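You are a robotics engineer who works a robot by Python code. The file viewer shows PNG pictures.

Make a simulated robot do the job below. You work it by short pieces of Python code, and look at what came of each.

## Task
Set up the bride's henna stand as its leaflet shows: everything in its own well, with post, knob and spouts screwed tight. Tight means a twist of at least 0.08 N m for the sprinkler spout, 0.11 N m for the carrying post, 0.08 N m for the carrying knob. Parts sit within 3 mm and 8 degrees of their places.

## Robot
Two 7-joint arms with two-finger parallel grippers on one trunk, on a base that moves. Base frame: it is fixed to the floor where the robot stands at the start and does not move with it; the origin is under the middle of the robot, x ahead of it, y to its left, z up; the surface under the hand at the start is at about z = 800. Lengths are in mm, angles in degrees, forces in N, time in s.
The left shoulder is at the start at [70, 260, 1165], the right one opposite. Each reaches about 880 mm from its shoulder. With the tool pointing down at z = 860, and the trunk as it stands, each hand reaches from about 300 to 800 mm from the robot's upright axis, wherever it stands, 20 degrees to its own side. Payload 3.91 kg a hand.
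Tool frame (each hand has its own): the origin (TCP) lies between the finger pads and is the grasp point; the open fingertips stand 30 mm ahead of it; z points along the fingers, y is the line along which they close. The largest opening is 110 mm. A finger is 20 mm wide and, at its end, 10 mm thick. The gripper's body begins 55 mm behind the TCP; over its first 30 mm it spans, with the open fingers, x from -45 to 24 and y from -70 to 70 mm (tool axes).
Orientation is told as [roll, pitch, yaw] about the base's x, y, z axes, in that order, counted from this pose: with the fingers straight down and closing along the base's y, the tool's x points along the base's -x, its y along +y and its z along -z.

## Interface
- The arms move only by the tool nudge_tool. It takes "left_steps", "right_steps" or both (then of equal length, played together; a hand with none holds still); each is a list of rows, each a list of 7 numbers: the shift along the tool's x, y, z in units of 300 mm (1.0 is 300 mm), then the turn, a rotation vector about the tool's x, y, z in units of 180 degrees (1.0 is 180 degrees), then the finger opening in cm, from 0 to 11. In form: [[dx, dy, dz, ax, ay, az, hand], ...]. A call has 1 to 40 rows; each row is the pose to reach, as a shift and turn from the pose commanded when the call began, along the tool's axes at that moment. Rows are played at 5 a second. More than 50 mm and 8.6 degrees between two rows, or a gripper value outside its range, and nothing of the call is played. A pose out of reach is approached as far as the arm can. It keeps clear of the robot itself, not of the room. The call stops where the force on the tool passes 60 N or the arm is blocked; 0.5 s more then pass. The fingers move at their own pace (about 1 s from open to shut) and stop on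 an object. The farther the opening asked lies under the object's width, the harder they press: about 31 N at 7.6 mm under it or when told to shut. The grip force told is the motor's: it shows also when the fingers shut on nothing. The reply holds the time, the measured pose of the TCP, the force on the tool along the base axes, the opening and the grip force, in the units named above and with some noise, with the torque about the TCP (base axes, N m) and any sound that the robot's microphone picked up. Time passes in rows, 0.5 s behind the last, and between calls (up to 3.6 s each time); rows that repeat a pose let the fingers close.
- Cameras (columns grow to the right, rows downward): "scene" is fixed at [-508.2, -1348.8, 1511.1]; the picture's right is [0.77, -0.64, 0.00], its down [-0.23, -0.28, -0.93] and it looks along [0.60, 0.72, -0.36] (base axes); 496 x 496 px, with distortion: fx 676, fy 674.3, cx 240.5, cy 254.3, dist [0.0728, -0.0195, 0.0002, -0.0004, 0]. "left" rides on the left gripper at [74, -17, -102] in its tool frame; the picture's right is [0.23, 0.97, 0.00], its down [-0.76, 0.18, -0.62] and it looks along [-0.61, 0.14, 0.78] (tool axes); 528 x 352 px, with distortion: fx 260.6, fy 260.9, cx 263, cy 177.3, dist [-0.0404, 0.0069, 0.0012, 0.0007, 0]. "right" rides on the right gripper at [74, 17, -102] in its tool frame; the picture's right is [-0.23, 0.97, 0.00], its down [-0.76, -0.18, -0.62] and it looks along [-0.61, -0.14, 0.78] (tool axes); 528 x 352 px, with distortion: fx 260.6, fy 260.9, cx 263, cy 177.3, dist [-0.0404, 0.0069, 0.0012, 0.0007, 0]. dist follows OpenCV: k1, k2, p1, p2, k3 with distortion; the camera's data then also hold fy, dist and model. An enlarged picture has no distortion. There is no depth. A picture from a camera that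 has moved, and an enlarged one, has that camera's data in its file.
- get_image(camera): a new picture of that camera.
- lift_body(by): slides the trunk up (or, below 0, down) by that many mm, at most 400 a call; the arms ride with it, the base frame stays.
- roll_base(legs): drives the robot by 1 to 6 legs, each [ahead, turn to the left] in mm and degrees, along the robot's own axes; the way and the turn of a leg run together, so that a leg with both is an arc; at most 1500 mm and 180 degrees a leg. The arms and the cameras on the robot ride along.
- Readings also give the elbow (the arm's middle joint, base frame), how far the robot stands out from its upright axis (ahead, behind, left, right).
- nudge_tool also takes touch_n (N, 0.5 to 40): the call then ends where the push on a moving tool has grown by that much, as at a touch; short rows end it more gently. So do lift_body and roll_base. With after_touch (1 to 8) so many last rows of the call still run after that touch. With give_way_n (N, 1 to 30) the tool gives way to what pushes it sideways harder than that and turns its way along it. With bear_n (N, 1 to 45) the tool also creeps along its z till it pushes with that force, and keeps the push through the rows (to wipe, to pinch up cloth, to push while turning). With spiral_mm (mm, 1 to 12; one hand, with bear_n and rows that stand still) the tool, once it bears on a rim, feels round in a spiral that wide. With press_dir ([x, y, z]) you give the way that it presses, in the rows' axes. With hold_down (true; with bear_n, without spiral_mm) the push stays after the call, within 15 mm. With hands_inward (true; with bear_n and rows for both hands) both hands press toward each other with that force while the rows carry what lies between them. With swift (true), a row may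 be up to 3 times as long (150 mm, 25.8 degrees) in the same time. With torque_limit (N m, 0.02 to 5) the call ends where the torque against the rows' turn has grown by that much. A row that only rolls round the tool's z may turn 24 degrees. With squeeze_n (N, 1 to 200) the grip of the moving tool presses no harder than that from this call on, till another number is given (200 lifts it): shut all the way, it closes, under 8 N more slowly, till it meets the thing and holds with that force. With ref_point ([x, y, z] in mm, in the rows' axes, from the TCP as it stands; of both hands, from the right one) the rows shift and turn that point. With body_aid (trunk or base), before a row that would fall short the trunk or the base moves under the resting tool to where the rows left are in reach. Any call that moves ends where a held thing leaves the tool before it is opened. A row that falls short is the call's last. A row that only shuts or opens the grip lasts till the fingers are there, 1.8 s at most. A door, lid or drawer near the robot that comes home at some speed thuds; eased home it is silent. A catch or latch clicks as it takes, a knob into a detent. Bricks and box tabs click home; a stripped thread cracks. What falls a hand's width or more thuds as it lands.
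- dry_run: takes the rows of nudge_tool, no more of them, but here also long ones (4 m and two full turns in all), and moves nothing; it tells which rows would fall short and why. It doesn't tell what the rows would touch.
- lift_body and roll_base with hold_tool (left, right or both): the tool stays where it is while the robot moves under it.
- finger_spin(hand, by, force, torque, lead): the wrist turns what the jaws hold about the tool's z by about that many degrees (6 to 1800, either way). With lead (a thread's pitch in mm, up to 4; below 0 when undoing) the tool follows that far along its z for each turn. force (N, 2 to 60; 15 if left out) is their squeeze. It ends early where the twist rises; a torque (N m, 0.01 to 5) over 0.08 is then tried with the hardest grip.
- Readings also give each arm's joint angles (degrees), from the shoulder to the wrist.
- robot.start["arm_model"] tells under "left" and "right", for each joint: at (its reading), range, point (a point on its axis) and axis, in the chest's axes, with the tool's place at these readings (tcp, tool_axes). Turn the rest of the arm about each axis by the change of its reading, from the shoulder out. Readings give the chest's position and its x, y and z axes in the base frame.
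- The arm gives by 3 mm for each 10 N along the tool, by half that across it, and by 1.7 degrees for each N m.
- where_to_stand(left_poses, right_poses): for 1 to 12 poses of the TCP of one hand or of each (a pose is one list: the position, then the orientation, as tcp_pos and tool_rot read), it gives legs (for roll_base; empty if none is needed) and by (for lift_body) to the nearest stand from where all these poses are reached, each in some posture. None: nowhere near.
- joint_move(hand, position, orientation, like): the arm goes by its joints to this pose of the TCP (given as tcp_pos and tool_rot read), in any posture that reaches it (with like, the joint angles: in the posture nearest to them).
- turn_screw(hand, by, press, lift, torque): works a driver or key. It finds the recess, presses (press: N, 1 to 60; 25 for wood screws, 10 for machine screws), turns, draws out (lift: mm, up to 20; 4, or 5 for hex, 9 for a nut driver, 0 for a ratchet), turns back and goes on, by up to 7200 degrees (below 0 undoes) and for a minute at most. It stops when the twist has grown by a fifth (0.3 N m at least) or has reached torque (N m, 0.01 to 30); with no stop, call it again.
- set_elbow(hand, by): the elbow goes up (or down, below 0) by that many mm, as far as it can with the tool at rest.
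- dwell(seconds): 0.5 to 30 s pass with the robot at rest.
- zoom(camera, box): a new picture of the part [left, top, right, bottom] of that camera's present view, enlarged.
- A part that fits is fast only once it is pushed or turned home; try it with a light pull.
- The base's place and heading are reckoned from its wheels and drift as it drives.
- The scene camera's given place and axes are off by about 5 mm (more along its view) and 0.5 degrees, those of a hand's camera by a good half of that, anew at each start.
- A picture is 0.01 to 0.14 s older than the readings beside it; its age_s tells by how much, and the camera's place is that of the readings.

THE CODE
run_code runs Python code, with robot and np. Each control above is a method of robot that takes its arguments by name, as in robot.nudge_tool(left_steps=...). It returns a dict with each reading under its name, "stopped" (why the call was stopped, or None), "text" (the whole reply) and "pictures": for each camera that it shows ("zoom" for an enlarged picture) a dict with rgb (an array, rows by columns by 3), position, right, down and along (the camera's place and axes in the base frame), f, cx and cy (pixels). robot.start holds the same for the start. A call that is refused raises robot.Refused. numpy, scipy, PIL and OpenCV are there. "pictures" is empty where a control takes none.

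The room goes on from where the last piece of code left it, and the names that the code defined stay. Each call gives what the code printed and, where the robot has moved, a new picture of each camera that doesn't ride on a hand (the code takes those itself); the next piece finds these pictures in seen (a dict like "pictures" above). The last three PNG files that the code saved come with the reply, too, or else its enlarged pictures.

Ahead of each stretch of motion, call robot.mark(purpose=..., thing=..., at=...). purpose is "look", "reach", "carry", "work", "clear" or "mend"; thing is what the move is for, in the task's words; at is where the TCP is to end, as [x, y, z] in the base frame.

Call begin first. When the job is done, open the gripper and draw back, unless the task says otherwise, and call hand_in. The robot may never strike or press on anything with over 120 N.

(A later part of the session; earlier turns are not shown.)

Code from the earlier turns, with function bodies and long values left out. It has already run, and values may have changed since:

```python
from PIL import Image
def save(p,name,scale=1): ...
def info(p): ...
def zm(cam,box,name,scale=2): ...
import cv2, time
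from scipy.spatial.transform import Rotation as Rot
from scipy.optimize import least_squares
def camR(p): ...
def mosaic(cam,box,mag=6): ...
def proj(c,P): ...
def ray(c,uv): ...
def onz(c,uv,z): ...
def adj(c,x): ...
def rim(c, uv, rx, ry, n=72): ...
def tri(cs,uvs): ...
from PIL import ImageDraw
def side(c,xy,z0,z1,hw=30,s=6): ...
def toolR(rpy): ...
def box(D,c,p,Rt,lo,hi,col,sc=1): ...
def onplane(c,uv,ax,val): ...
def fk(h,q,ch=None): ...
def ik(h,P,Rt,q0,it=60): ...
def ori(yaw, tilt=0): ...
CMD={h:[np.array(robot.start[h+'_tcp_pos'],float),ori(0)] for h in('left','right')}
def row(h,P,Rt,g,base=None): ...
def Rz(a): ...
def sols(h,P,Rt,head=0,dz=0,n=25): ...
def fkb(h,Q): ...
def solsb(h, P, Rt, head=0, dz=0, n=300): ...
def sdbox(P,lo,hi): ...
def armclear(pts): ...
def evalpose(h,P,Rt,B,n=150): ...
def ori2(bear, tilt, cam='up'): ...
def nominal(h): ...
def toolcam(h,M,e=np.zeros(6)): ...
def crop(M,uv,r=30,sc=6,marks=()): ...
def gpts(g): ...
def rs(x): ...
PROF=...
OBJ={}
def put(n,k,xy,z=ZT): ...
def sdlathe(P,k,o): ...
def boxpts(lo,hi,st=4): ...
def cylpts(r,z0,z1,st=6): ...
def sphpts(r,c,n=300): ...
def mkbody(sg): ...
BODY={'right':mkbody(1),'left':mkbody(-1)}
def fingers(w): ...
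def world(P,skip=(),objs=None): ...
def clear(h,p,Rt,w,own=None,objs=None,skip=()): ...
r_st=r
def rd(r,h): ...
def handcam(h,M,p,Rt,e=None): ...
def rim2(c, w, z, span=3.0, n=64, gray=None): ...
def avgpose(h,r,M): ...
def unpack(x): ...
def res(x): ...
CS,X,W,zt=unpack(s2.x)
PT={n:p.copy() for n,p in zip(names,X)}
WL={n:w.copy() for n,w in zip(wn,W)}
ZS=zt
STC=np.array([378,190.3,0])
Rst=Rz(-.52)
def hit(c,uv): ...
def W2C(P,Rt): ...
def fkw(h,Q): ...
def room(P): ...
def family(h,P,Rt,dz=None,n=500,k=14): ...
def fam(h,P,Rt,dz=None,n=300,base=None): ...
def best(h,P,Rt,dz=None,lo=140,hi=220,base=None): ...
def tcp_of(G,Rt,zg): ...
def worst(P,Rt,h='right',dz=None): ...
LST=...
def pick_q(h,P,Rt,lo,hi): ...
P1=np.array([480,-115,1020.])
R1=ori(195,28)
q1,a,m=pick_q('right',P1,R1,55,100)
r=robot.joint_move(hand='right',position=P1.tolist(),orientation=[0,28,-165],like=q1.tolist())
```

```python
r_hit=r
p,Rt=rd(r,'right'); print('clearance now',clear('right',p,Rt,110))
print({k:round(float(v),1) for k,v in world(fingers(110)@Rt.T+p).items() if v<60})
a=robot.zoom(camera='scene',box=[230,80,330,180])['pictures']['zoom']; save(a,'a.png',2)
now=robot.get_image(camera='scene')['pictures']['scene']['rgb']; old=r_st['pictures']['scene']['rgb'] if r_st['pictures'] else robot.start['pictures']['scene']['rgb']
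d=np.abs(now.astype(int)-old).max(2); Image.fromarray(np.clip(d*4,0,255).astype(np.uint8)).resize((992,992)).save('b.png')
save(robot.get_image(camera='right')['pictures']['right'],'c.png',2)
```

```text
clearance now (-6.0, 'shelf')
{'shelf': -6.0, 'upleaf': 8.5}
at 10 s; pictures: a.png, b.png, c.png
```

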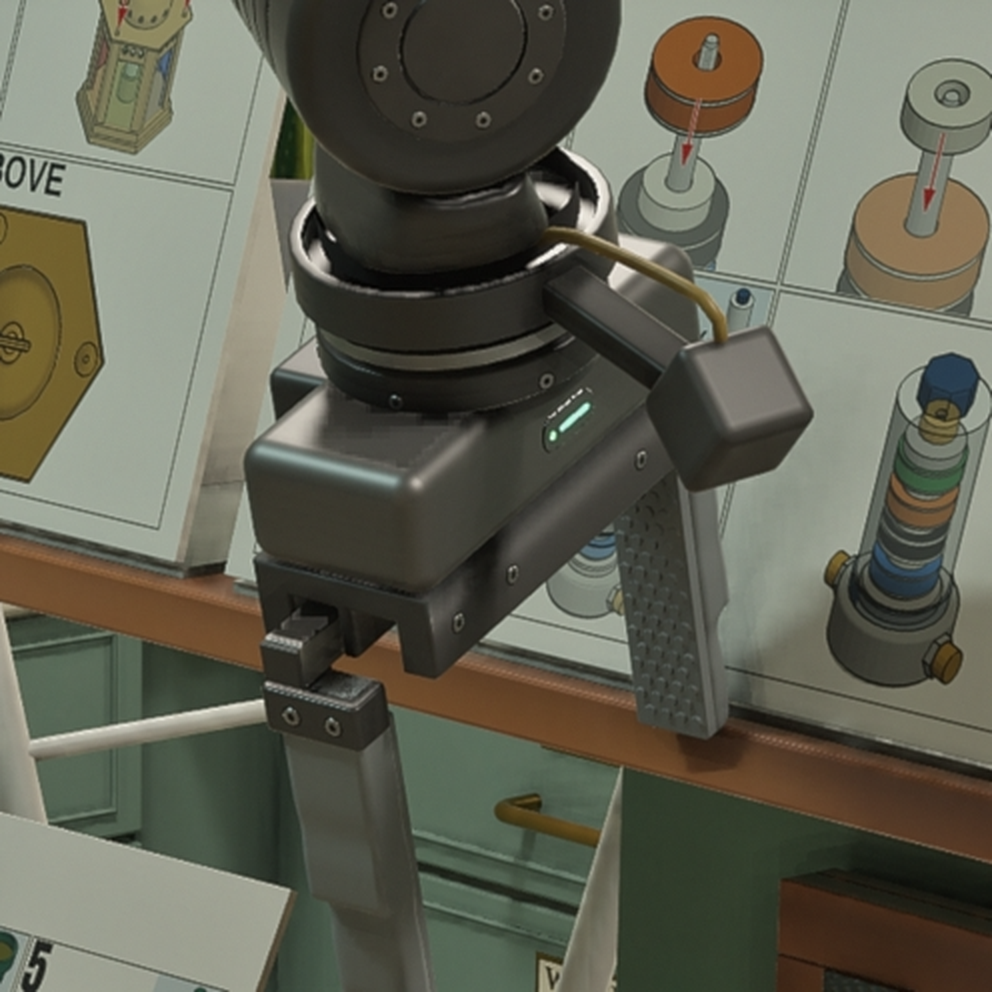

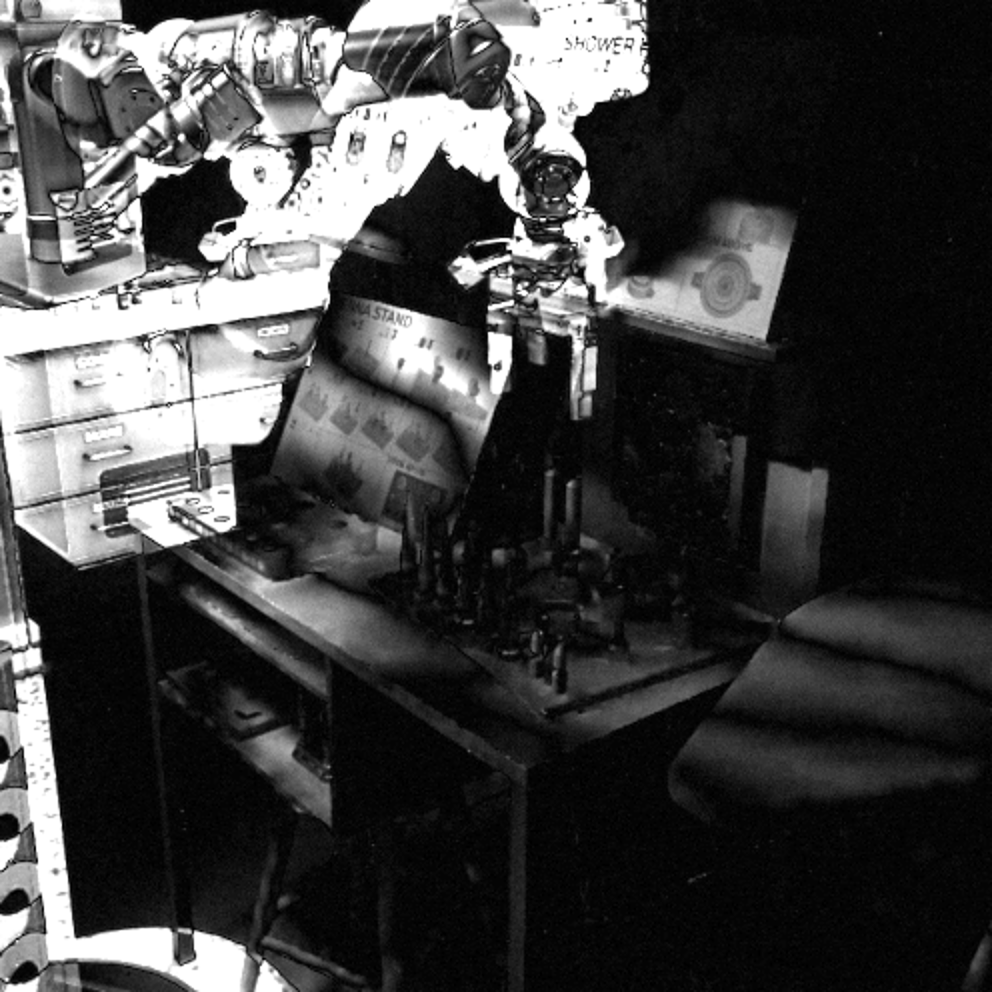

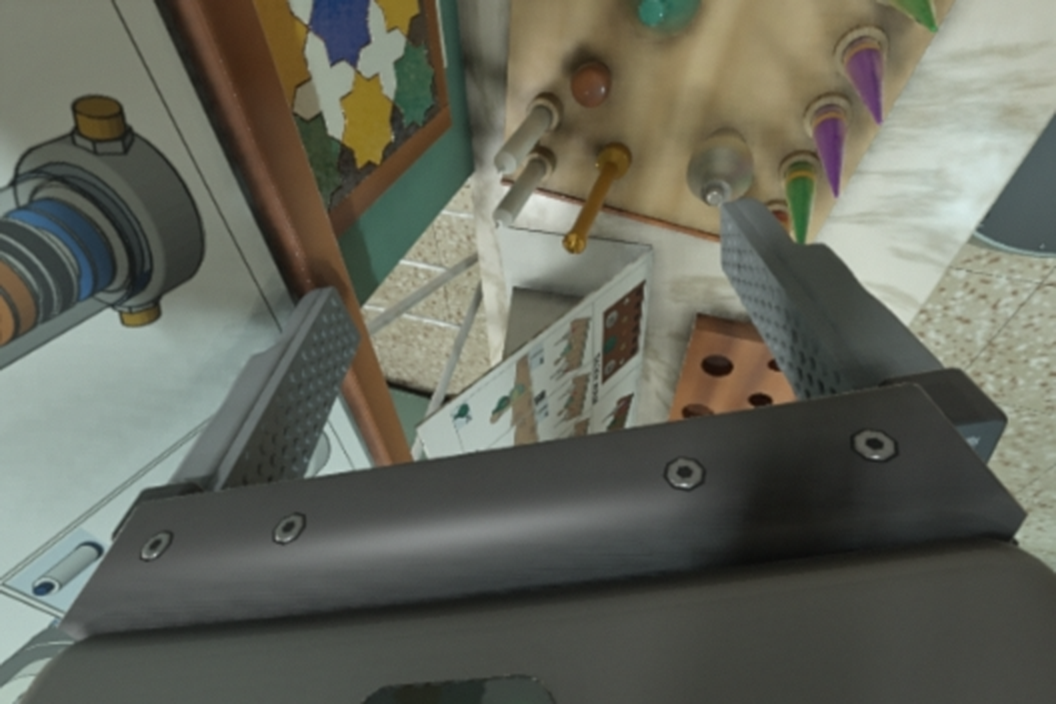

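```python
def plan(h,wps,zg=20,w0=None,vmax=46,acc=16,vend=None):
    # wps: (grip point, R, opening, blend radius[, speed cap on the way there]); returns poses at 5 a second
    p0,R0=CMD[h]; K=[(p0+zg*R0[:,2],R0,GW[h] if w0 is None else w0,0,vmax)]+[(np.array(w[0],float),w[1],w[2],w[3],w[4] if len(w)>4 else vmax) for w in wps]
    n=len(K); V=np.array([np.r_[k[0],i] for i,k in enumerate(K)])
    rv=[Rot.from_matrix(K[i+1][1]@K[i][1].T).as_rotvec() for i in range(n-1)]
    ln=[max(np.linalg.norm(V[i+1,:3]-V[i,:3]),np.degrees(np.linalg.norm(rv[i]))*2,1e-3) for i in range(n-1)]
    pts=[V[0]]
    for i in range(1,n):
        if i<n-1 and K[i][3]>0:
            fa=min(K[i][3]/ln[i-1],.5 if i>1 else .9); fb=min(K[i][3]/ln[i],.5 if i<n-2 else .9)
            a=V[i]+(V[i-1]-V[i])*fa; b=V[i]+(V[i+1]-V[i])*fb
        else: a=b=V[i]
        last=pts[-1]; m=max(2,int(abs(a[3]-last[3])*ln[i-1]/.5))
        if abs(a[3]-last[3])>1e-9: pts+=[last+(a-last)*t for t in np.linspace(0,1,m+1)[1:]]
        if b is not a:
            m=max(8,int((fa*ln[i-1]+fb*ln[i])/.5)); pts+=[(1-t)**2*a+2*t*(1-t)*V[i]+t*t*b for t in np.linspace(0,1,m+1)[1:]]
    pts=np.array(pts); seg=np.minimum(pts[:,3].astype(int),n-2); fr=pts[:,3]-seg
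    Rs=Rot.from_rotvec(np.array(rv)[seg]*fr[:,None]).as_matrix()@np.array([k[1] for k in K])[seg]
    Ps=pts[:,:3]-zg*Rs[:,:,2]; Ws=np.interp(pts[:,3],range(n),[k[2] for k in K])
    dP=np.diff(Ps,axis=0); dA=np.degrees(Rot.from_matrix(Rs[1:]@Rs[:-1].transpose(0,2,1)).magnitude())
    ds=np.maximum(np.maximum(np.linalg.norm(dP,axis=1),dA*46/8.0),1e-6); sc=np.r_[0,np.cumsum(ds)]
    v=np.array([k[4] for k in K],float)[seg+1]; T=dP/ds[:,None]
    kap=np.linalg.norm(np.diff(T,axis=0),axis=1)/((ds[1:]+ds[:-1])/2); v[1:-1]=np.minimum(v[1:-1],np.maximum(np.sqrt(acc/np.maximum(kap,1e-9)),3))
    v[0]=3;v[-1]=1.5 if vend is None else vend
    for i in range(1,len(v)): v[i]=min(v[i],np.sqrt(v[i-1]**2+2*acc*ds[i-1]))
    for i in range(len(v)-2,-1,-1): v[i]=min(v[i],np.sqrt(v[i+1]**2+2*acc*.7*ds[i]))
    t=np.r_[0,np.cumsum(ds/((v[1:]+v[:-1])/2))]; N=int(np.ceil(t[-1])); out=[]
    for tt in np.linspace(0,t[-1],N+1)[1:]:
        j=min(np.searchsorted(t,tt)-1,len(t)-2); f=(tt-t[j])/(t[j+1]-t[j])
        out.append((Ps[j]*(1-f)+Ps[j+1]*f,Rs[j+1] if f>.5 else Rs[j],Ws[j]*(1-f)+Ws[j+1]*f))
    return out
def lathepts(k):
    pr=np.array(PROF[k],float); z=np.unique(np.r_[pr[:,0],np.arange(0,pr[-1,0],4)]); r=np.interp(z,pr[:,0],pr[:,1]); a=np.linspace(0,2*np.pi,20,endpoint=False)
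    return np.array([(rr*np.cos(t),rr*np.sin(t),zz) for zz,rr in zip(z,r) for t in a])
HELD={'right':None,'left':None}; GW={'right':110,'left':110}; WH={'right':0,'left':0}
def check(h,path,own=None,ignore=(),show=12):
    held=HELD[h]; prev=(CMD[h][0],CMD[h][1],GW[h]); mins={}; oh='left' if h=='right' else 'right'
    from scipy.spatial import cKDTree
    other=cKDTree(np.vstack([BODY[oh],fingers(max(GW[oh],WH[oh]))])@CMD[oh][1].T+CMD[oh][0])
    for i,cur in enumerate(path):
        m=max(1,int(np.ceil(max(np.linalg.norm(cur[0]-prev[0])/8,np.degrees(Rot.from_matrix(cur[1]@prev[1].T).magnitude())/3))))
        for f in np.linspace(0,1,m+1)[1:]:
            p=prev[0]+(cur[0]-prev[0])*f; Rt=Rot.from_rotvec(Rot.from_matrix(cur[1]@prev[1].T).as_rotvec()*f).as_matrix()@prev[1]; w=max(prev[2]+(cur[2]-prev[2])*f,WH[h] if held else 0)
            sk=(held[0],) if held else ()
            Bp=BODY[h]@Rt.T+p; Fp=fingers(w)@Rt.T+p
            ds={'body':world(Bp,sk),'fing':world(Fp,sk)}
            ds['body']['otherhand']=other.query(np.vstack([Bp,Fp])[::3],distance_upper_bound=80)[0].min()
            if held: ds['load']=world(held[1]@Rt.T+p,sk+tuple(ignore))
            for part,d in ds.items():
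                for k,v in d.items():
                    if v<mins.get((part,k),(1e9,))[0]: mins[(part,k)]=(v,i)
        prev=cur
    o=sorted(mins.items(),key=lambda a:a[1][0]); print(len(path),'rows;',' | '.join(f'{a}-{b} {v:.1f}@{i}' for (a,b),(v,i) in o if v<show*2.5)[:600])
    return o
def rows(h,path): return [row(h,*q) for q in path]
def dry(h,path): print('dry:',robot.dry_run(**{h+'_steps':rows(h,path)})['text'][:500])
LAST=None
def go(right=None,left=None,**kw):
    global LAST
    P={'right':right,'left':left}; n=max(len(v) for v in P.values() if v)
    for h in P:
        if P[h]: P[h]=list(P[h])+[P[h][-1]]*(n-len(P[h]))
    r=robot.nudge_tool(**{h+'_steps':rows(h,v) for h,v in P.items() if v},**kw); LAST=r
    for h,v in P.items():
        if not v: continue
        p,Rt=rd(r,h)
        if r['stopped'] or kw.get('bear_n') or kw.get('give_way_n'): CMD[h]=[p,Rt]
        else: CMD[h]=[np.array(v[-1][0]),v[-1][1]]
        GW[h]=v[-1][2]
        print(h,'t',r['t'],'pos',p,'err',(p-v[-1][0]).round(1),Rot.from_matrix(Rt@v[-1][1].T).as_rotvec(degrees=True).round(2),'F',r[h+'_wrist_force'],'M',r[h+'_moment'],'w',r[h+'_grip_width'],r[h+'_grip_force'],'\n   q',r[h+'_joint angles'],'el',r[h+'_elbow'],'chest z',r['chest position'][2])
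    extra=[l for l in r['text'].split('\n') if not l.startswith(('t:','left_','right_','trunk','robot x','stands','chest','stops so'))]
    if extra: print('\n'.join(extra))
    return r
def picpose(h):
    M=robot.get_image(camera=h)['pictures'][h]; pos,m=nominal(h); Rr=camR(M).T@m; return M['position']-Rr@pos,Rot.from_matrix(Rr).as_matrix()
def estimate(h,r):
    a=rd(r,h);b=picpose(h); return [(a[0]+b[0])/2,Rot.from_matrix([a[1],b[1]]).mean().as_matrix()]
CMD['right']=estimate('right',r_hit);CMD['left']=estimate('left',r_hit); print(CMD['right'][0],CMD['left'][0])
Rp=ori(190,28); Gp=np.r_[OBJ['post'][1][:2],892]
g0=CMD['right'][0]+20*CMD['right'][1][:,2]
pr=plan('right',[(g0+[-35,3,12],CMD['right'][1],85,25),([490,-150,1060],ori(175,26),36,60),(Gp-75*Rp[:,2],Rp,36,50),(Gp,Rp,36,0,22)])
check('right',pr); dry('right',pr)
RL=ori(132,72); PL=np.array([140,490,1070])-RL@np.array([74,-17,-102])
pl=plan('left',[(PL+20*RL[:,2],RL,70,0)]); check('left',pl); dry('left',pl)
```

```text
[ 515.44 -254.23 1174.83] [ 143.03  204.87 1380.98]
24 rows; fing-shelf 1.8@0 | fing-post 10.9@21 | fing-upleaf 15.9@0 | body-post 17.5@23 | body-shelf 25.5@18
dry: every row is in reach
18 rows; 
dry: every row is in reach
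at 10 s; pictures: scene
```

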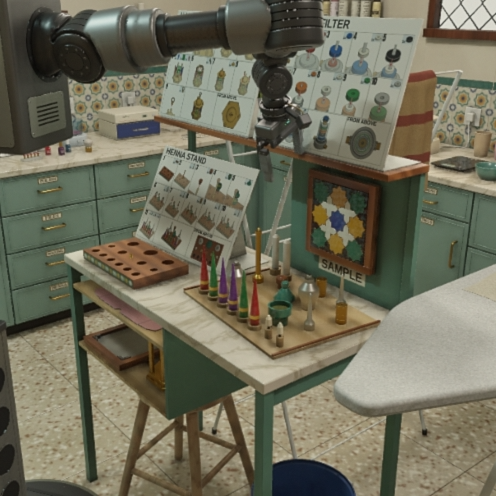

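```python
pr=plan('right',[(g0+[-40,3,12],CMD['right'][1],85,25),([475,-150,1050],ori(175,26),36,60),(Gp-70*Rp[:,2],Rp,36,0)])
check('right',pr)
robot.mark(purpose='mend',thing='carrying post',at=pr[-1][0].round().tolist())
r=go(right=pr,left=pl)
```

```text
21 rows; fing-shelf 1.8@0 | fing-upleaf 15.9@0 | fing-post 17.6@20 | body-shelf 28.2@19
right t 15.2 pos [ 522.8 -124.5  974.2] err [0.  0.1 2.7] [ 0.14  0.23 -0.31] F [1.1, -0.6, 0.3] M [0.03, -0.01, -0.01] w 35.8 0.2 
   q [70.0, 64.2, -110.6, 111.6, -39.5, -45.9, -33.7] el [425.8, -364.2, 1345.4] chest z 1418.5
left t 15.2 pos [177.2 424.6 966.3] err [ 0.2  1.1 -1.8] [ 0.05  0.09 -0.1 ] F [-0.4, 0.0, -0.6] M [0.02, -0.02, -0.02] w 70.0 0.1 
   q [42.8, 50.6, -87.6, 85.2, -9.9, 35.8, -141.3] el [-177.1, 585.8, 1225.7] chest z 1418.5
left joints allow a turn about the tool's z of: [60.0, -350.0]
right joints allow a turn about the tool's z of: [210.0, -140.0]
at 15 s; pictures: scene
```

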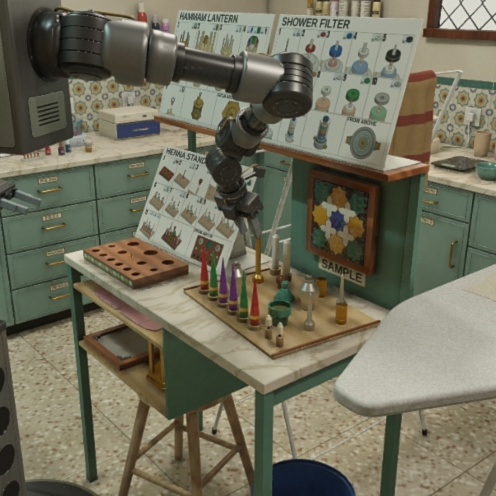

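```python
def circ(o,r,z,n=48): a=np.linspace(0,2*np.pi,n+1); return np.c_[o[0]+r*np.cos(a),o[1]+r*np.sin(a),np.full(n+1,z)]
def overlay(c,fn,objs=None,sc=1,extra=(),wells=True,crop_=None):
    im=Image.fromarray(c['rgb']); 
    if sc!=1: im=im.resize((int(im.width*sc),int(im.height*sc)),Image.LANCZOS)
    D=ImageDraw.Draw(im)
    def pl_(P,col):
        if (((P-c['position'])@c['along'])<20).any(): return
        for u,v in (proj(c,P)+.5)*sc-.5: D.point((u,v),fill=col); D.point((u+1,v),fill=col)
    if wells:
        for w in WL.values(): pl_(circ(w,w[2],ZS),'cyan')
    for n,(k,o) in OBJ.items():
        if objs is not None and n not in objs: continue
        for z,r in PROF[k]: pl_(circ(o,r,o[2]+z,int(12+r*2)),'yellow')
    for P in extra: pl_(P,'magenta')
    if fn: im.save(fn)
    return np.array(im)
def hshot(h,box,mag=3,pose=None):
    M=mosaic(h,box,mag); p,Rt=pose or CMD[h]; return handcam(h,M,p,Rt)
CMD['right']=[ (a+b)/2 for a,b in zip(estimate('right',r),estimate('right',r))]; CMD['left']=estimate('left',r); print(CMD['right'][0],CMD['left'][0])
cR=hshot('right',[110,0,420,215],4); overlay(cR,'a.png')
cL=hshot('left',[120,0,420,150],5); overlay(cL,'b.png',objs=['stud'])
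```

```text
[ 521.9  -124.28  973.52] [177.76 425.4  966.51]
right 9 tiles (887, 1290, 3) pos sd [0. 0. 0.]
left 12 tiles (779, 1558, 3) pos sd [0. 0. 0.]
at 15 s; pictures: a.png, b.png
```

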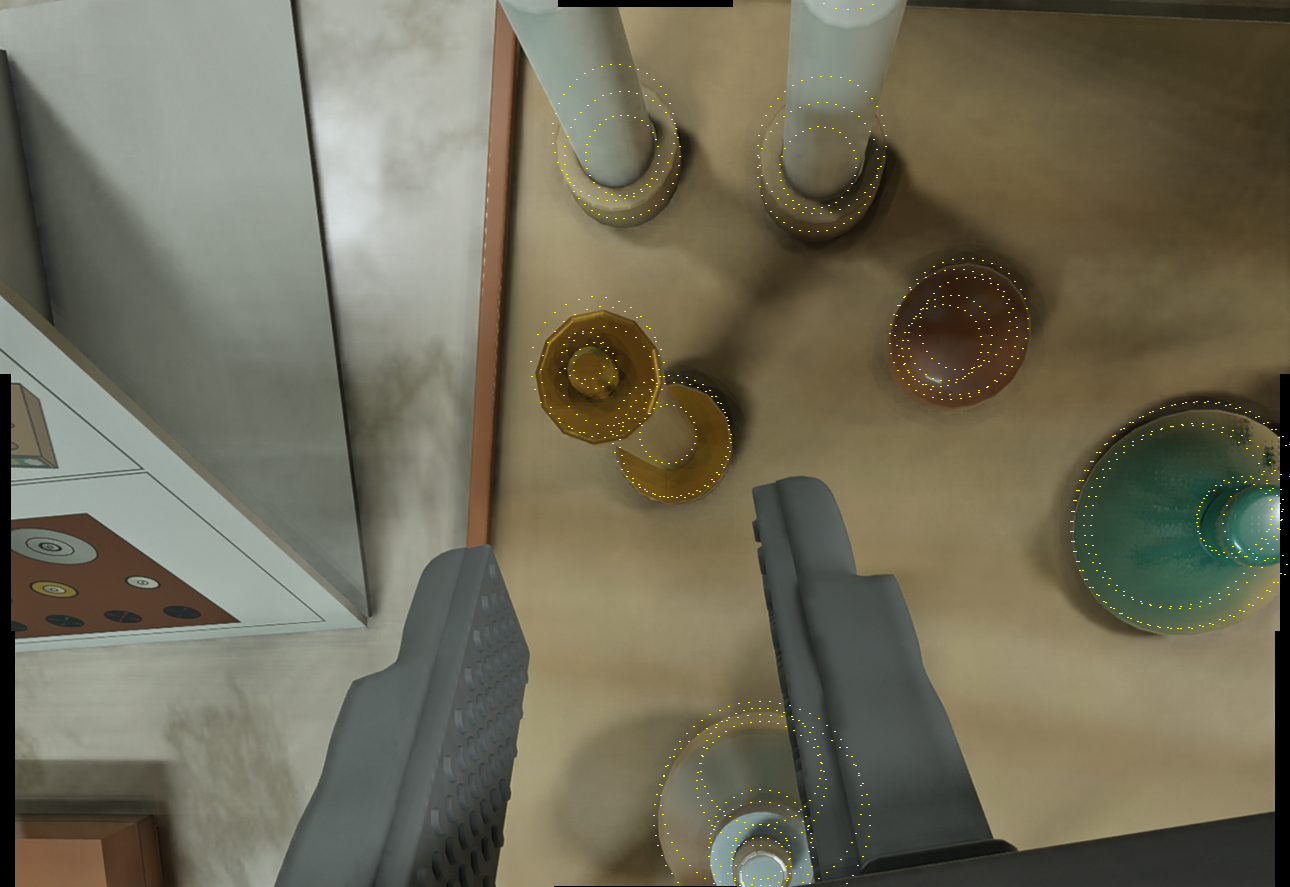

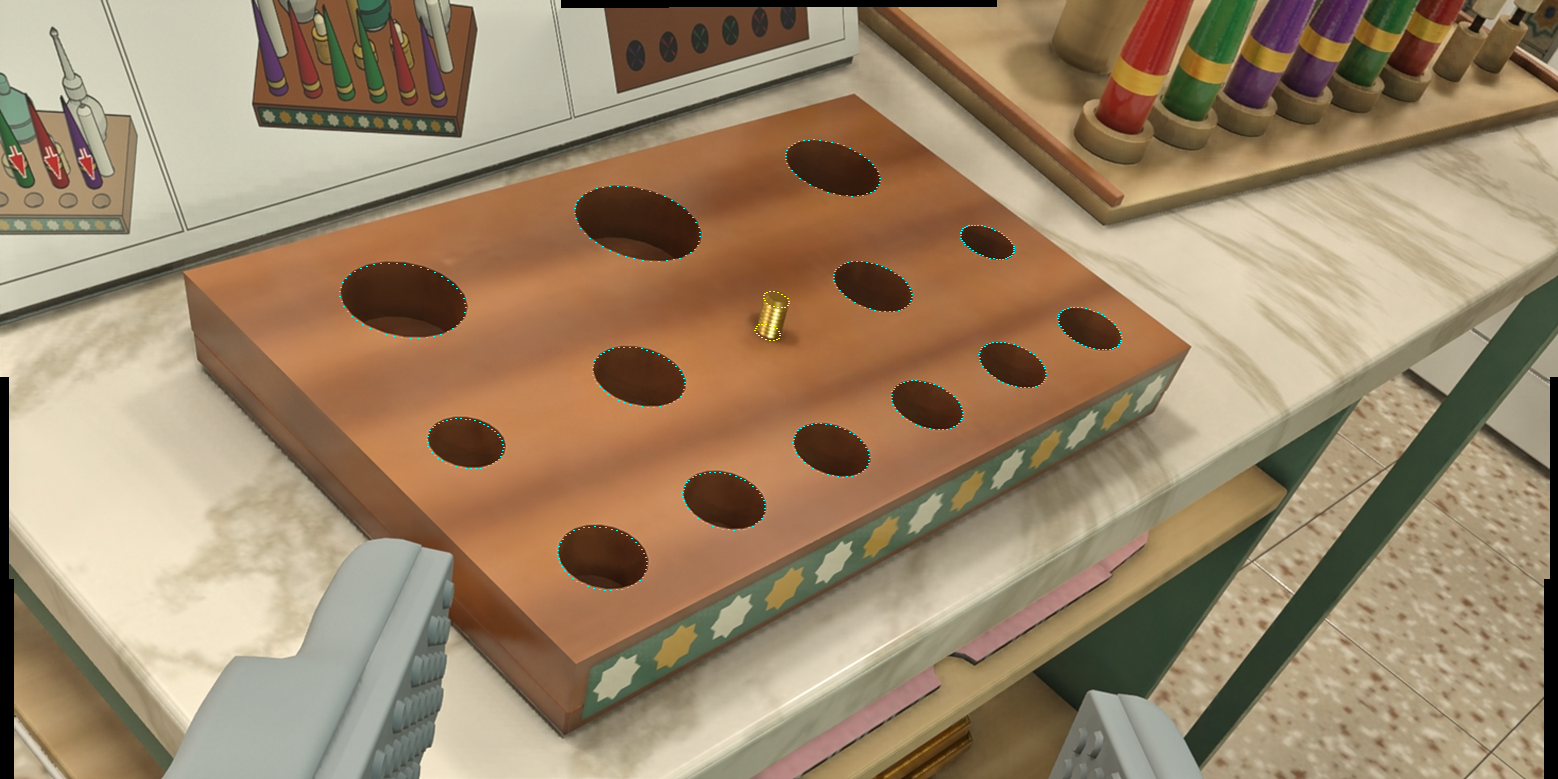

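```python
CMD['right'][0]=CMD['right'][0]+[1.2,0,0]
def hold(path,w,n=1): return path+[(path[-1][0],path[-1][1],w)]*n
pr=plan('right',[(Gp,Rp,32,0,24)]); check('right',pr)
robot.mark(purpose='reach',thing='carrying post',at=pr[-1][0].round().tolist())
r=go(right=hold(pr,0,1),squeeze_n=30)
```

```text
5 rows; fing-post 9.0@4 | body-post 17.5@4
right t 17.3 pos [ 555.4 -119.2  906.9] err [ 0.3 -0.3 -2.8] [0.21 0.34 0.44] F [0.5, -0.2, 0.0] M [-0.01, -0.02, 0.0] w 13.1 30.8 
   q [64.0, 57.8, -113.4, 96.1, -25.6, -39.8, -43.3] el [432.1, -326.6, 1308.6] chest z 1418.7
right joints allow a turn about the tool's z of: [360.0, -140.0]
at 17 s; pictures: scene
```

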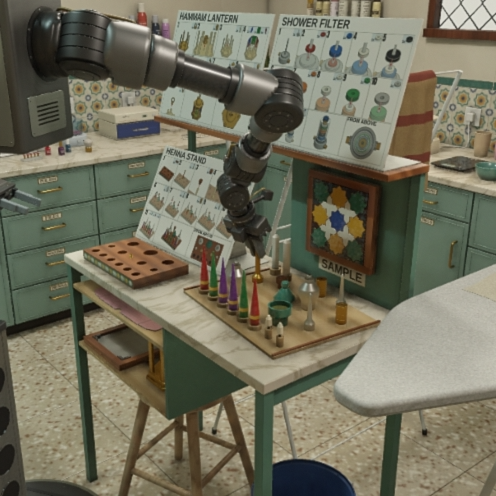

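```python
def refresh(h,r,k=.7):
    e=estimate(h,r); p,Rt=CMD[h]
    CMD[h]=[p+k*(e[0]-p),Rot.from_rotvec(k*Rot.from_matrix(e[1]@Rt.T).as_rotvec()).as_matrix()@Rt]
GRIP={}
def attach(n,w,h='right'):
    p,Rt=CMD[h]; k,o=OBJ[n]; b=Rt.T@(o-p); b[1]=b[1]*0+ (-(Rt.T@[0,0,1])[1]*0)
    HELD[h]=(n,lathepts(k)@Rt+b); WH[h]=w; GRIP[h]=dict(b=b,ax=Rt.T@np.array([0,0,1.]),R=Rt.copy()); print('foot in tool',b)
def at(xyz,yaw,h='right',zg=20):
    # waypoint (grip point, R) that puts the held part's foot at xyz, upright, with the hand at that heading
    R0=GRIP[h]['R']; y0=np.degrees(np.arctan2(-R0[0,1],R0[1,1])); Rt=Rz(yaw-y0)@R0
    return np.array(xyz,float)-Rt@GRIP[h]['b']+zg*Rt[:,2],Rt
refresh('right',r); attach('post',14)
o=OBJ['post'][1]; sd_=PT['stud']
pr=plan('right',[(*at(o+[0,0,16],190),0,12),(*at([503,-62,850],200),0,40),(*at([385,130,862],250),0,50),(*at([sd_[0],sd_[1],858],262),0,12),(*at([sd_[0],sd_[1],845],262),0,0)])
check('right',pr); dry('right',pr)
```

```text
foot in tool [-38.85   0.    93.85]
23 rows; load-tray 5.0@0 | load-table 11.0@0 | load-stud 12.1@22 | load-stand 16.1@22
dry: every row is in reach
at 17 s; pictures: scene
```

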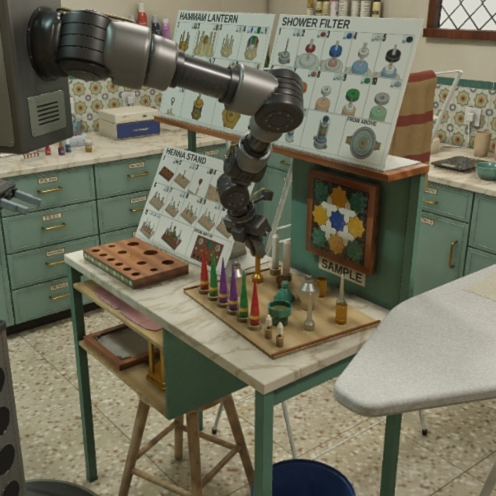

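```python
robot.mark(purpose='carry',thing='carrying post',at=pr[-1][0].round().tolist())
r=go(right=pr); refresh('right',r)
def locate(c,wells,iters=3,prior=(1.5,.3),verbose=True):
    # refit a camera's pose from the rims of the listed wells
    for it in range(iters):
        pts={k:rim2(c,WL[k],ZS,span=[3,1.5,1][min(it,2)]) for k in wells}
        def f(x):
            c2=adj(c,x); return np.concatenate([x[:3]/prior[0],x[3:]/prior[1]]+[(np.linalg.norm(onz(c2,p,ZS)[:,:2]-WL[k][:2],axis=1)-WL[k][2])/.3 for k,p in pts.items()])
        so=least_squares(f,np.zeros(6),loss='soft_l1'); c=adj(c,so.x)
        if verbose: print('  loc',so.x,'med',np.median(abs(so.fun[6:]))*.3)
    return c
cL=locate(cL,list(WL))
def fixed(cam,ref,P,half,mag=6):
    # enlarged picture round point P from a still camera whose true pose is ref
    W_,H_,f0,cx0,cy0=(496,496,676,240.5,254.3) if cam=='scene' else (528,352,260.6,263,177.3)
    q=camR(ref)@(np.array(P,float)-ref['position']); x,y=q[:2]/q[2]; r2=x*x+y*y; k=(1+.0728*r2-.0195*r2*r2) if cam=='scene' else (1-.0404*r2+.0069*r2*r2)
    u,v=cx0+f0*x*k,cy0+f0*y*k; hh=max(half*f0/q[2],H_/mag/2); hw=hh*W_/H_
    u=np.clip(u,hw,W_-hw);v=np.clip(v,hh,H_-hh)
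    z=dict(robot.zoom(camera=cam,box=[float(u-hw),float(v-hh),float(u+hw),float(v+hh)])['pictures']['zoom'])
    for kk in('position','right','down','along'): z[kk]=ref[kk]
    return z
SC=CS['S']
def views(P,z0,z1,hw=25,s=12,cams=('scene','left')):
    out=[];cs=[]
    for cam in cams:
        c=fixed(cam,{'scene':SC,'left':cL}[cam],[P[0],P[1],(z0+z1)/2],max(hw,(z1-z0)/2)); cs.append(c); out.append(side(c,np.array(P,float),z0,z1,hw,s))
    return np.hstack(out),cs
im,cs=views(sd_,820,880); Image.fromarray(im).save('a.png')
cR=hshot('right',[130,20,400,220],4); overlay(cR,'b.png',objs=['stud'])
```

```text
right t 22.4 pos [366.3 181.9 945. ] err [-0.5  0.6 -1.1] [ 0.   -0.54 -0.03] F [-0.3, -0.2, -2.1] M [-0.01, -0.02, 0.0] w 13.0 31.7 
   q [71.1, 27.4, -114.3, 101.8, -30.3, -31.1, -81.2] el [455.6, -126.1, 1291.7] chest z 1416.7
right joints allow a turn about the tool's z of: [300.0, -100.0]
  loc [-0.23  1.05 -0.42 -0.12  0.05  0.02] med 0.07453395847688427
  loc [-0.01  0.01  0.   -0.   -0.    0.  ] med 0.0638944911509638
  loc [-0.  0. -0. -0. -0. -0.] med 0.07899992743123008
right 9 tiles (819, 1114, 3) pos sd [0. 0. 0.]
at 22 s; pictures: scene, a.png, b.png
```

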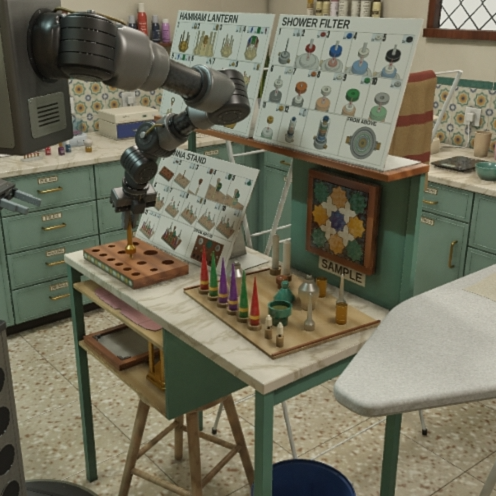

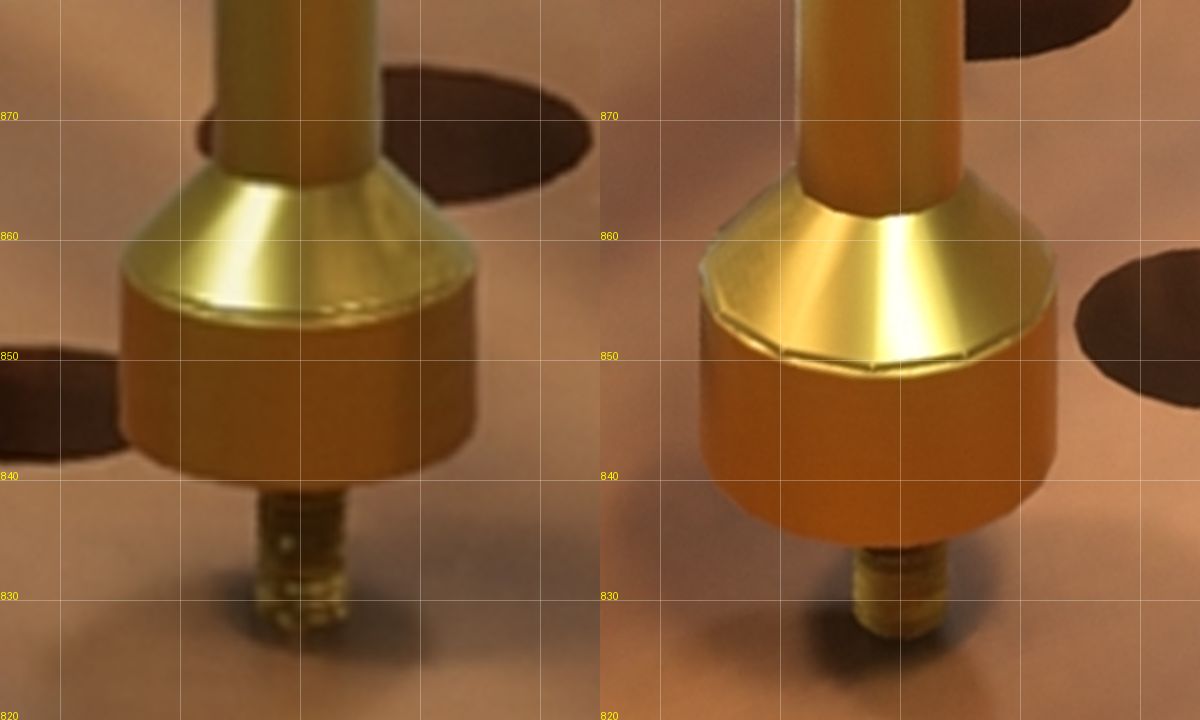

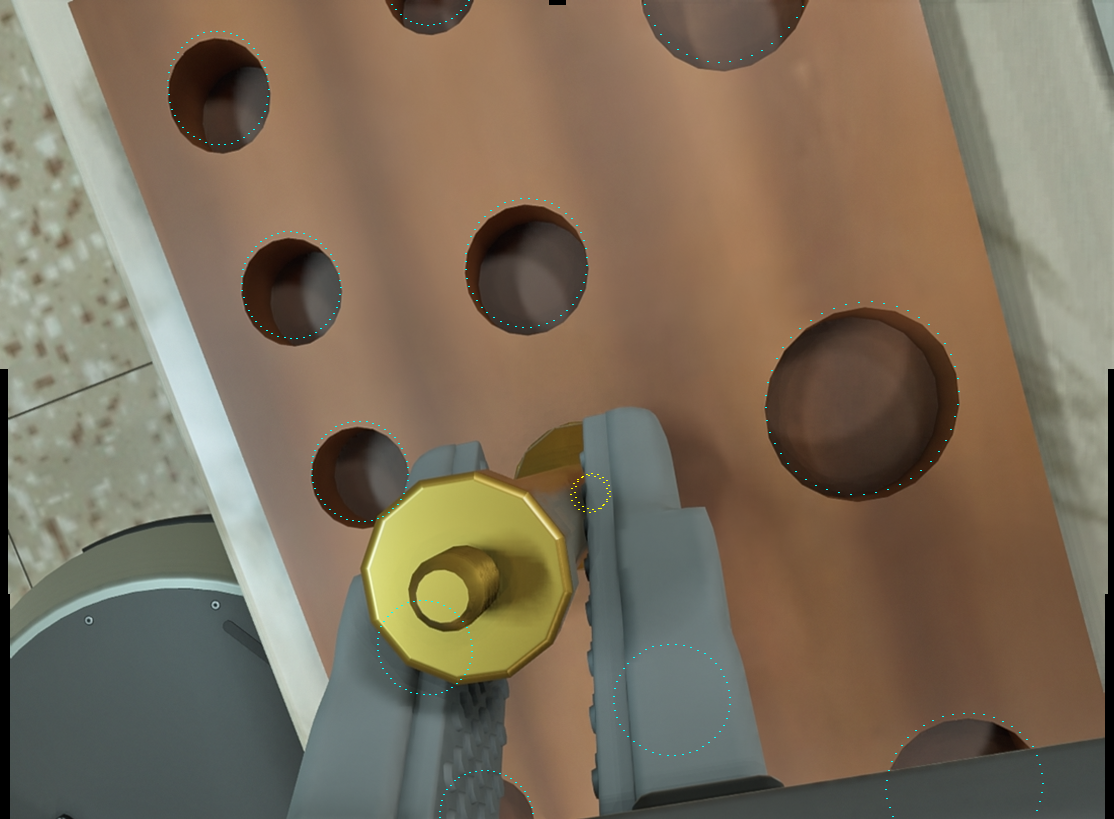

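```python
def evec(c,P): d=np.asarray(P)[:2]-c['position'][:2]; d=d/np.linalg.norm(d); return np.array([d[1],-d[0]])
def offs(P,a,cams=None): return np.linalg.solve([evec(c,P) for c in (cams or (SC,cL))],a)
def edges(c,P,z0,z1,r,span=3.5,tol=.8):
    d=evec(c,P); a=np.arange(-r-span-2,r+span+2,.05); z=np.arange(z0,z1,.25)
    X_=np.r_[P[0],P[1],0]+a[None,:,None]*np.r_[d,0]+z[:,None,None]*np.array([0,0,1.]); uv=proj(c,X_).astype(np.float32)
    im=cv2.remap(c['rgb'].astype(np.float32),uv[...,0],uv[...,1],cv2.INTER_CUBIC); im=cv2.GaussianBlur(im,(0,0),3,sigmaY=2)
    g=np.linalg.norm(np.gradient(im,axis=1),axis=2); g=np.sqrt(g+.02).mean(0); bestv=(-1,)
    for o in np.arange(-span,span,.05):
        for rr in np.arange(r-tol,r+tol*.5,.05):
            v=np.interp(o-rr,a,g)*np.interp(o+rr,a,g)
            if v>bestv[0]: bestv=(v,o,rr)
    return round(bestv[1],2),round(bestv[2],2)
e=[edges(c,sd_,846,856,15) for c in cs]; e0=[edges(c,sd_,830,834,4) for c in cs]; print(e,e0)
d=offs(sd_,[-.3,-1.9]); print(d)
def shift(h,*ds,w=None,n=1):
    p,Rt=CMD[h]; return [(p+np.array(d,float),Rt,GW[h] if w is None else w) for d in ds for _ in range(n)]
def down(h,dxy,zs): return shift(h,*[[-dxy[0],-dxy[1],z] for z in zs])
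robot.mark(purpose='carry',thing='carrying post',at=(CMD['right'][0]+[0,0,-9]).round().tolist())
r=go(right=down('right',d,[-.5,-2,-4,-6,-8,-10,-12,-14,-16]),touch_n=4); refresh('right',r,.5)
im,cs=views(sd_,820,880); Image.fromarray(im).save('a.png'); print([edges(c,sd_,840,850,15) for c in cs])
```

```text
[(np.float64(-0.2), np.float64(14.9)), (np.float64(-1.85), np.float64(14.9))] [(np.float64(-0.05), np.float64(3.55)), (np.float64(-0.1), np.float64(3.85))]
[0.82 2.08]
right t 24.6 pos [366.7 179.5 933.9] err [ 0.7 -0.2  4.8] [-0.06  0.17 -0.02] F [-0.7, -0.2, -2.2] M [-0.01, -0.01, -0.04] w 13.0 30.6 
   q [69.9, 27.6, -114.5, 100.6, -28.9, -30.6, -82.7] el [453.3, -128.3, 1286.4] chest z 1416.6
right joints allow a turn about the tool's z of: [310.0, -100.0]
stopped in row 8 (right hand): the force on the tool changed by as much as was asked; the commanded pose now lies on the row's line, as far along as the tool got
[(np.float64(1.0), np.float64(14.9)), (np.float64(0.1), np.float64(14.8))]
at 25 s; pictures: scene, a.png
```

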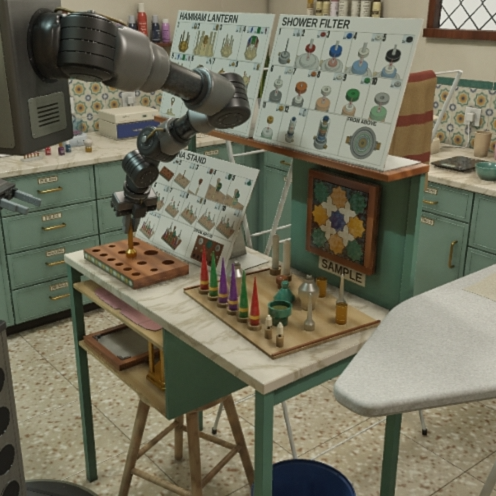

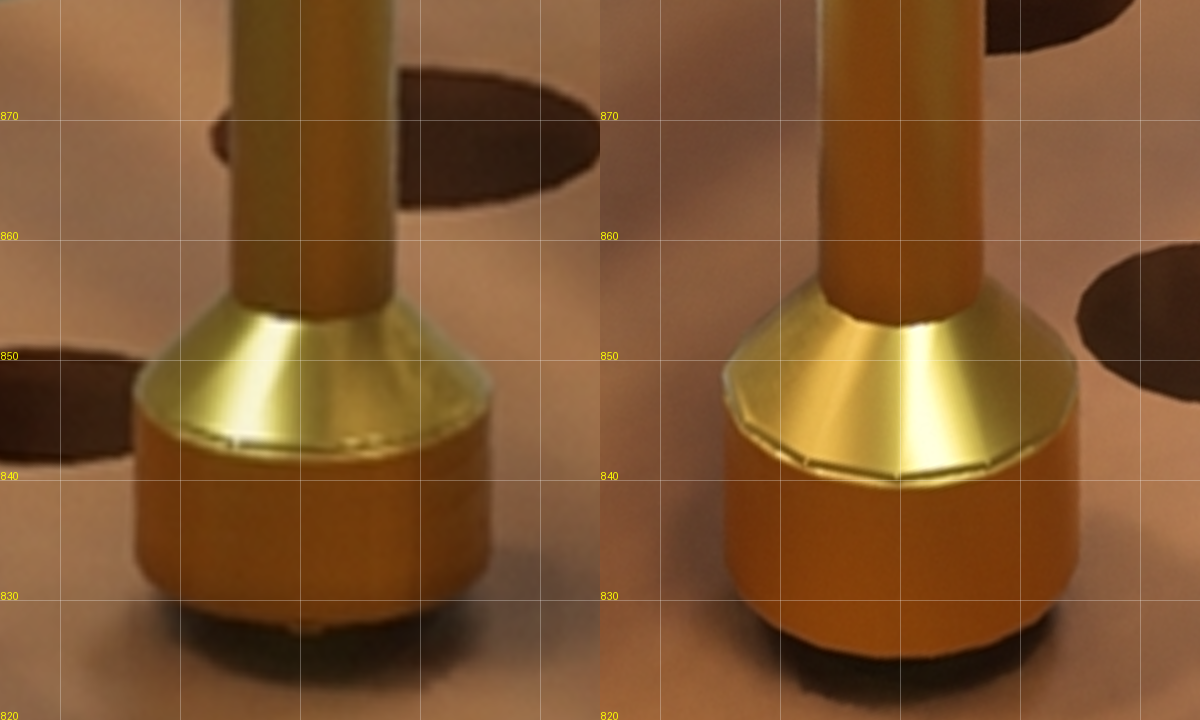

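```python
def regrip_at(foot,h='right'):
    p,Rt=CMD[h]; GRIP[h]['b']=Rt.T@(np.array(foot)-p); GRIP[h]['R']=Rt.copy(); HELD[h]=(HELD[h][0],lathepts(OBJ[HELD[h][0]][0])@Rt+GRIP[h]['b']); print('foot in tool',GRIP[h]['b'])
def heading(Rt): return np.degrees(np.arctan2(-Rt[0,1],Rt[1,1]))%360
d=offs(sd_,[1.0,.1]); regrip_at([sd_[0]+d[0],sd_[1]+d[1],833.7]); y0=heading(CMD['right'][1])
pr=plan('right',[(*at([sd_[0],sd_[1],833.7],y0-8),0,0),(*at([sd_[0],sd_[1],833.7],y0-72),0,0)]); print(len(pr),y0)
print(robot.dry_run(right_steps=rows('right',pr))['text'])
robot.mark(purpose='work',thing='carrying post',at=pr[-1][0].round().tolist())
def dn(h='right'): return (CMD[h][1].T@[0,0,-1.]).tolist()
r=go(right=pr,bear_n=4,press_dir=dn(),torque_limit=.3); refresh('right',r,.5)
im,cs=views(sd_,820,880); Image.fromarray(im).save('a.png'); print([edges(c,sd_,840,850,15) for c in cs])
```

```text
foot in tool [-37.59   0.04  93.33]
13 262.02529214902535
every row is in reach
right t 27.7 pos [358.4 187.7 933.7] err [ 0.7 -1.6 -0.1] [ 0.01  0.19 -0.22] F [-0.2, -5.3, 2.9] M [0.02, 0.02, -0.02] w 13.0 31.2 
   q [63.5, 5.8, -102.1, 87.8, -85.1, -52.1, 21.4] el [386.7, -5.3, 1241.1] chest z 1416.8
right joints allow a turn about the tool's z of: [150.0, -210.0]
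[(np.float64(1.05), np.float64(14.9)), (np.float64(-0.65), np.float64(14.75))]
at 28 s; pictures: scene, a.png
```

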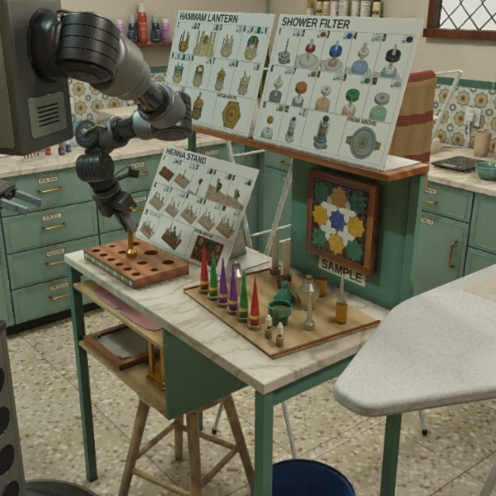

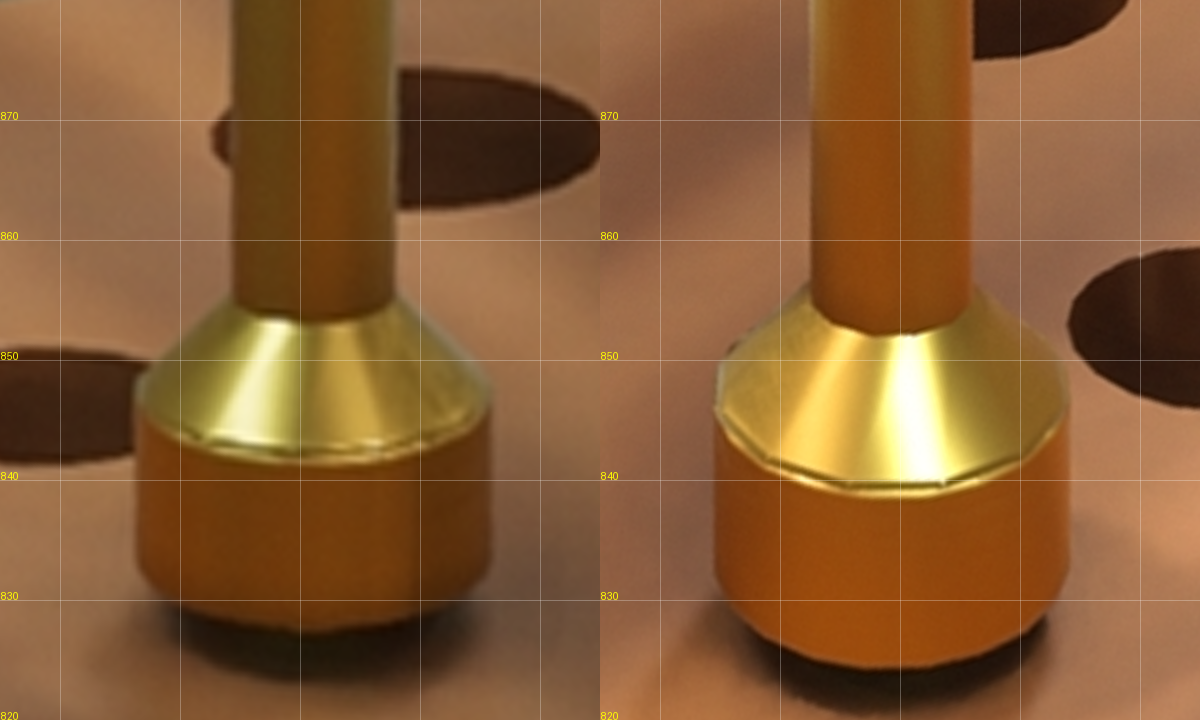

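```python
WL0={k:v.copy() for k,v in WL.items()}; WL0['stud']=np.r_[PT['stud'][:2],4]; STC0=STC.copy(); SP=np.zeros(3); FREE=[k for k in WL]; ONST={'stud':'stud'}
def moved(w,x): return np.r_[(Rz(x[2])@(np.r_[w[:2],0]-STC0)+STC0)[:2]+x[:2],w[2]]
def shot(cam,ref,box,mag):
    import io,contextlib
    with contextlib.redirect_stdout(io.StringIO()): M=mosaic(cam,box,mag)
    for kk in('position','right','down','along'): M[kk]=ref[kk]
    return M
def track(use_left=True,free=None,show=None):
    global SP,cL,STC,Rst,mS,mL
    free=FREE if free is None else free
    mS=shot('scene',SC,[80,215,195,297],6); cams={'S':mS}
    if use_left: mL=shot('left',cL,[165,5,355,125],5); cams['L']=mL
    x=np.r_[SP,np.zeros(6)]
    for span in (3,1.5,1):
        cur={k:(adj(c,x[3:]) if k=='L' else c) for k,c in cams.items()}
        pts={(k,n):rim2(c,moved(WL0[n],x),ZS,span) for k,c in cur.items() for n in free}
        def f(x):
            o=[(x[:3]-SP)/[3,3,1],x[3:6]/.6,x[6:]/.1]; c2=adj(cams['L'],x[3:]) if use_left else None
            for (k,n),p in pts.items():
                w=moved(WL0[n],x); o.append((np.linalg.norm(onz(c2 if k=='L' else cams['S'],p,ZS)[:,:2]-w[:2],axis=1)-w[2])/(.3 if k=='L' else .45))
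            return np.concatenate(o)
        so=least_squares(f,x,loss='cauchy'); x=so.x
    SP=x[:3].copy()
    if use_left: cL=adj(cL,x[3:]); mL=adj(mL,x[3:])
    for n in WL: WL[n]=moved(WL0[n],SP)
    PT['stud'][:2]=moved(WL0['stud'],SP)[:2]; STC=STC0+[SP[0],SP[1],0]; Rst=Rz(-.52+SP[2])
    for n,k in ONST.items(): OBJ[n][1][:2]=moved(WL0[k],SP)[:2]
    print('stand',SP,'left cam',x[3:],'med',round(np.median(abs(so.fun[9:])),2))
    if show: overlay(mS,show+'S.png',objs=list(ONST),sc=2); use_left and overlay(mL,show+'L.png',objs=list(ONST))
def release(n,key,z,h='right'):
    HELD[h]=None; OBJ[n][1]=np.r_[moved(WL0[key],SP)[:2],z]; ONST[n]=key
    if key in FREE: FREE.remove(key)
release('post','stud',833.4); track(show='t')
sd_=PT['stud']; p,Rt=CMD['right']; g0=p+20*Rt[:,2]; GW['right']=14
Rv=ori(200,0)
pr=plan('right',[(g0+[0,0,1],Rt,28,1),([sd_[0],sd_[1],958],Rv,28,0)]); pr=[(p,Rt,28)]+[(a,b,28) for a,b,c in pr]
check('right',pr); dry('right',pr)
```

```text
stand [ 0.68 -0.78 -0.2 ] left cam [-0.28 -0.78  0.26  0.02 -0.04 -0.03] med 0.26
9 rows; fing-post 4.7@4 | body-post 16.1@0
dry: every row is in reach
at 28 s; pictures: scene, tS.png, tL.png
```

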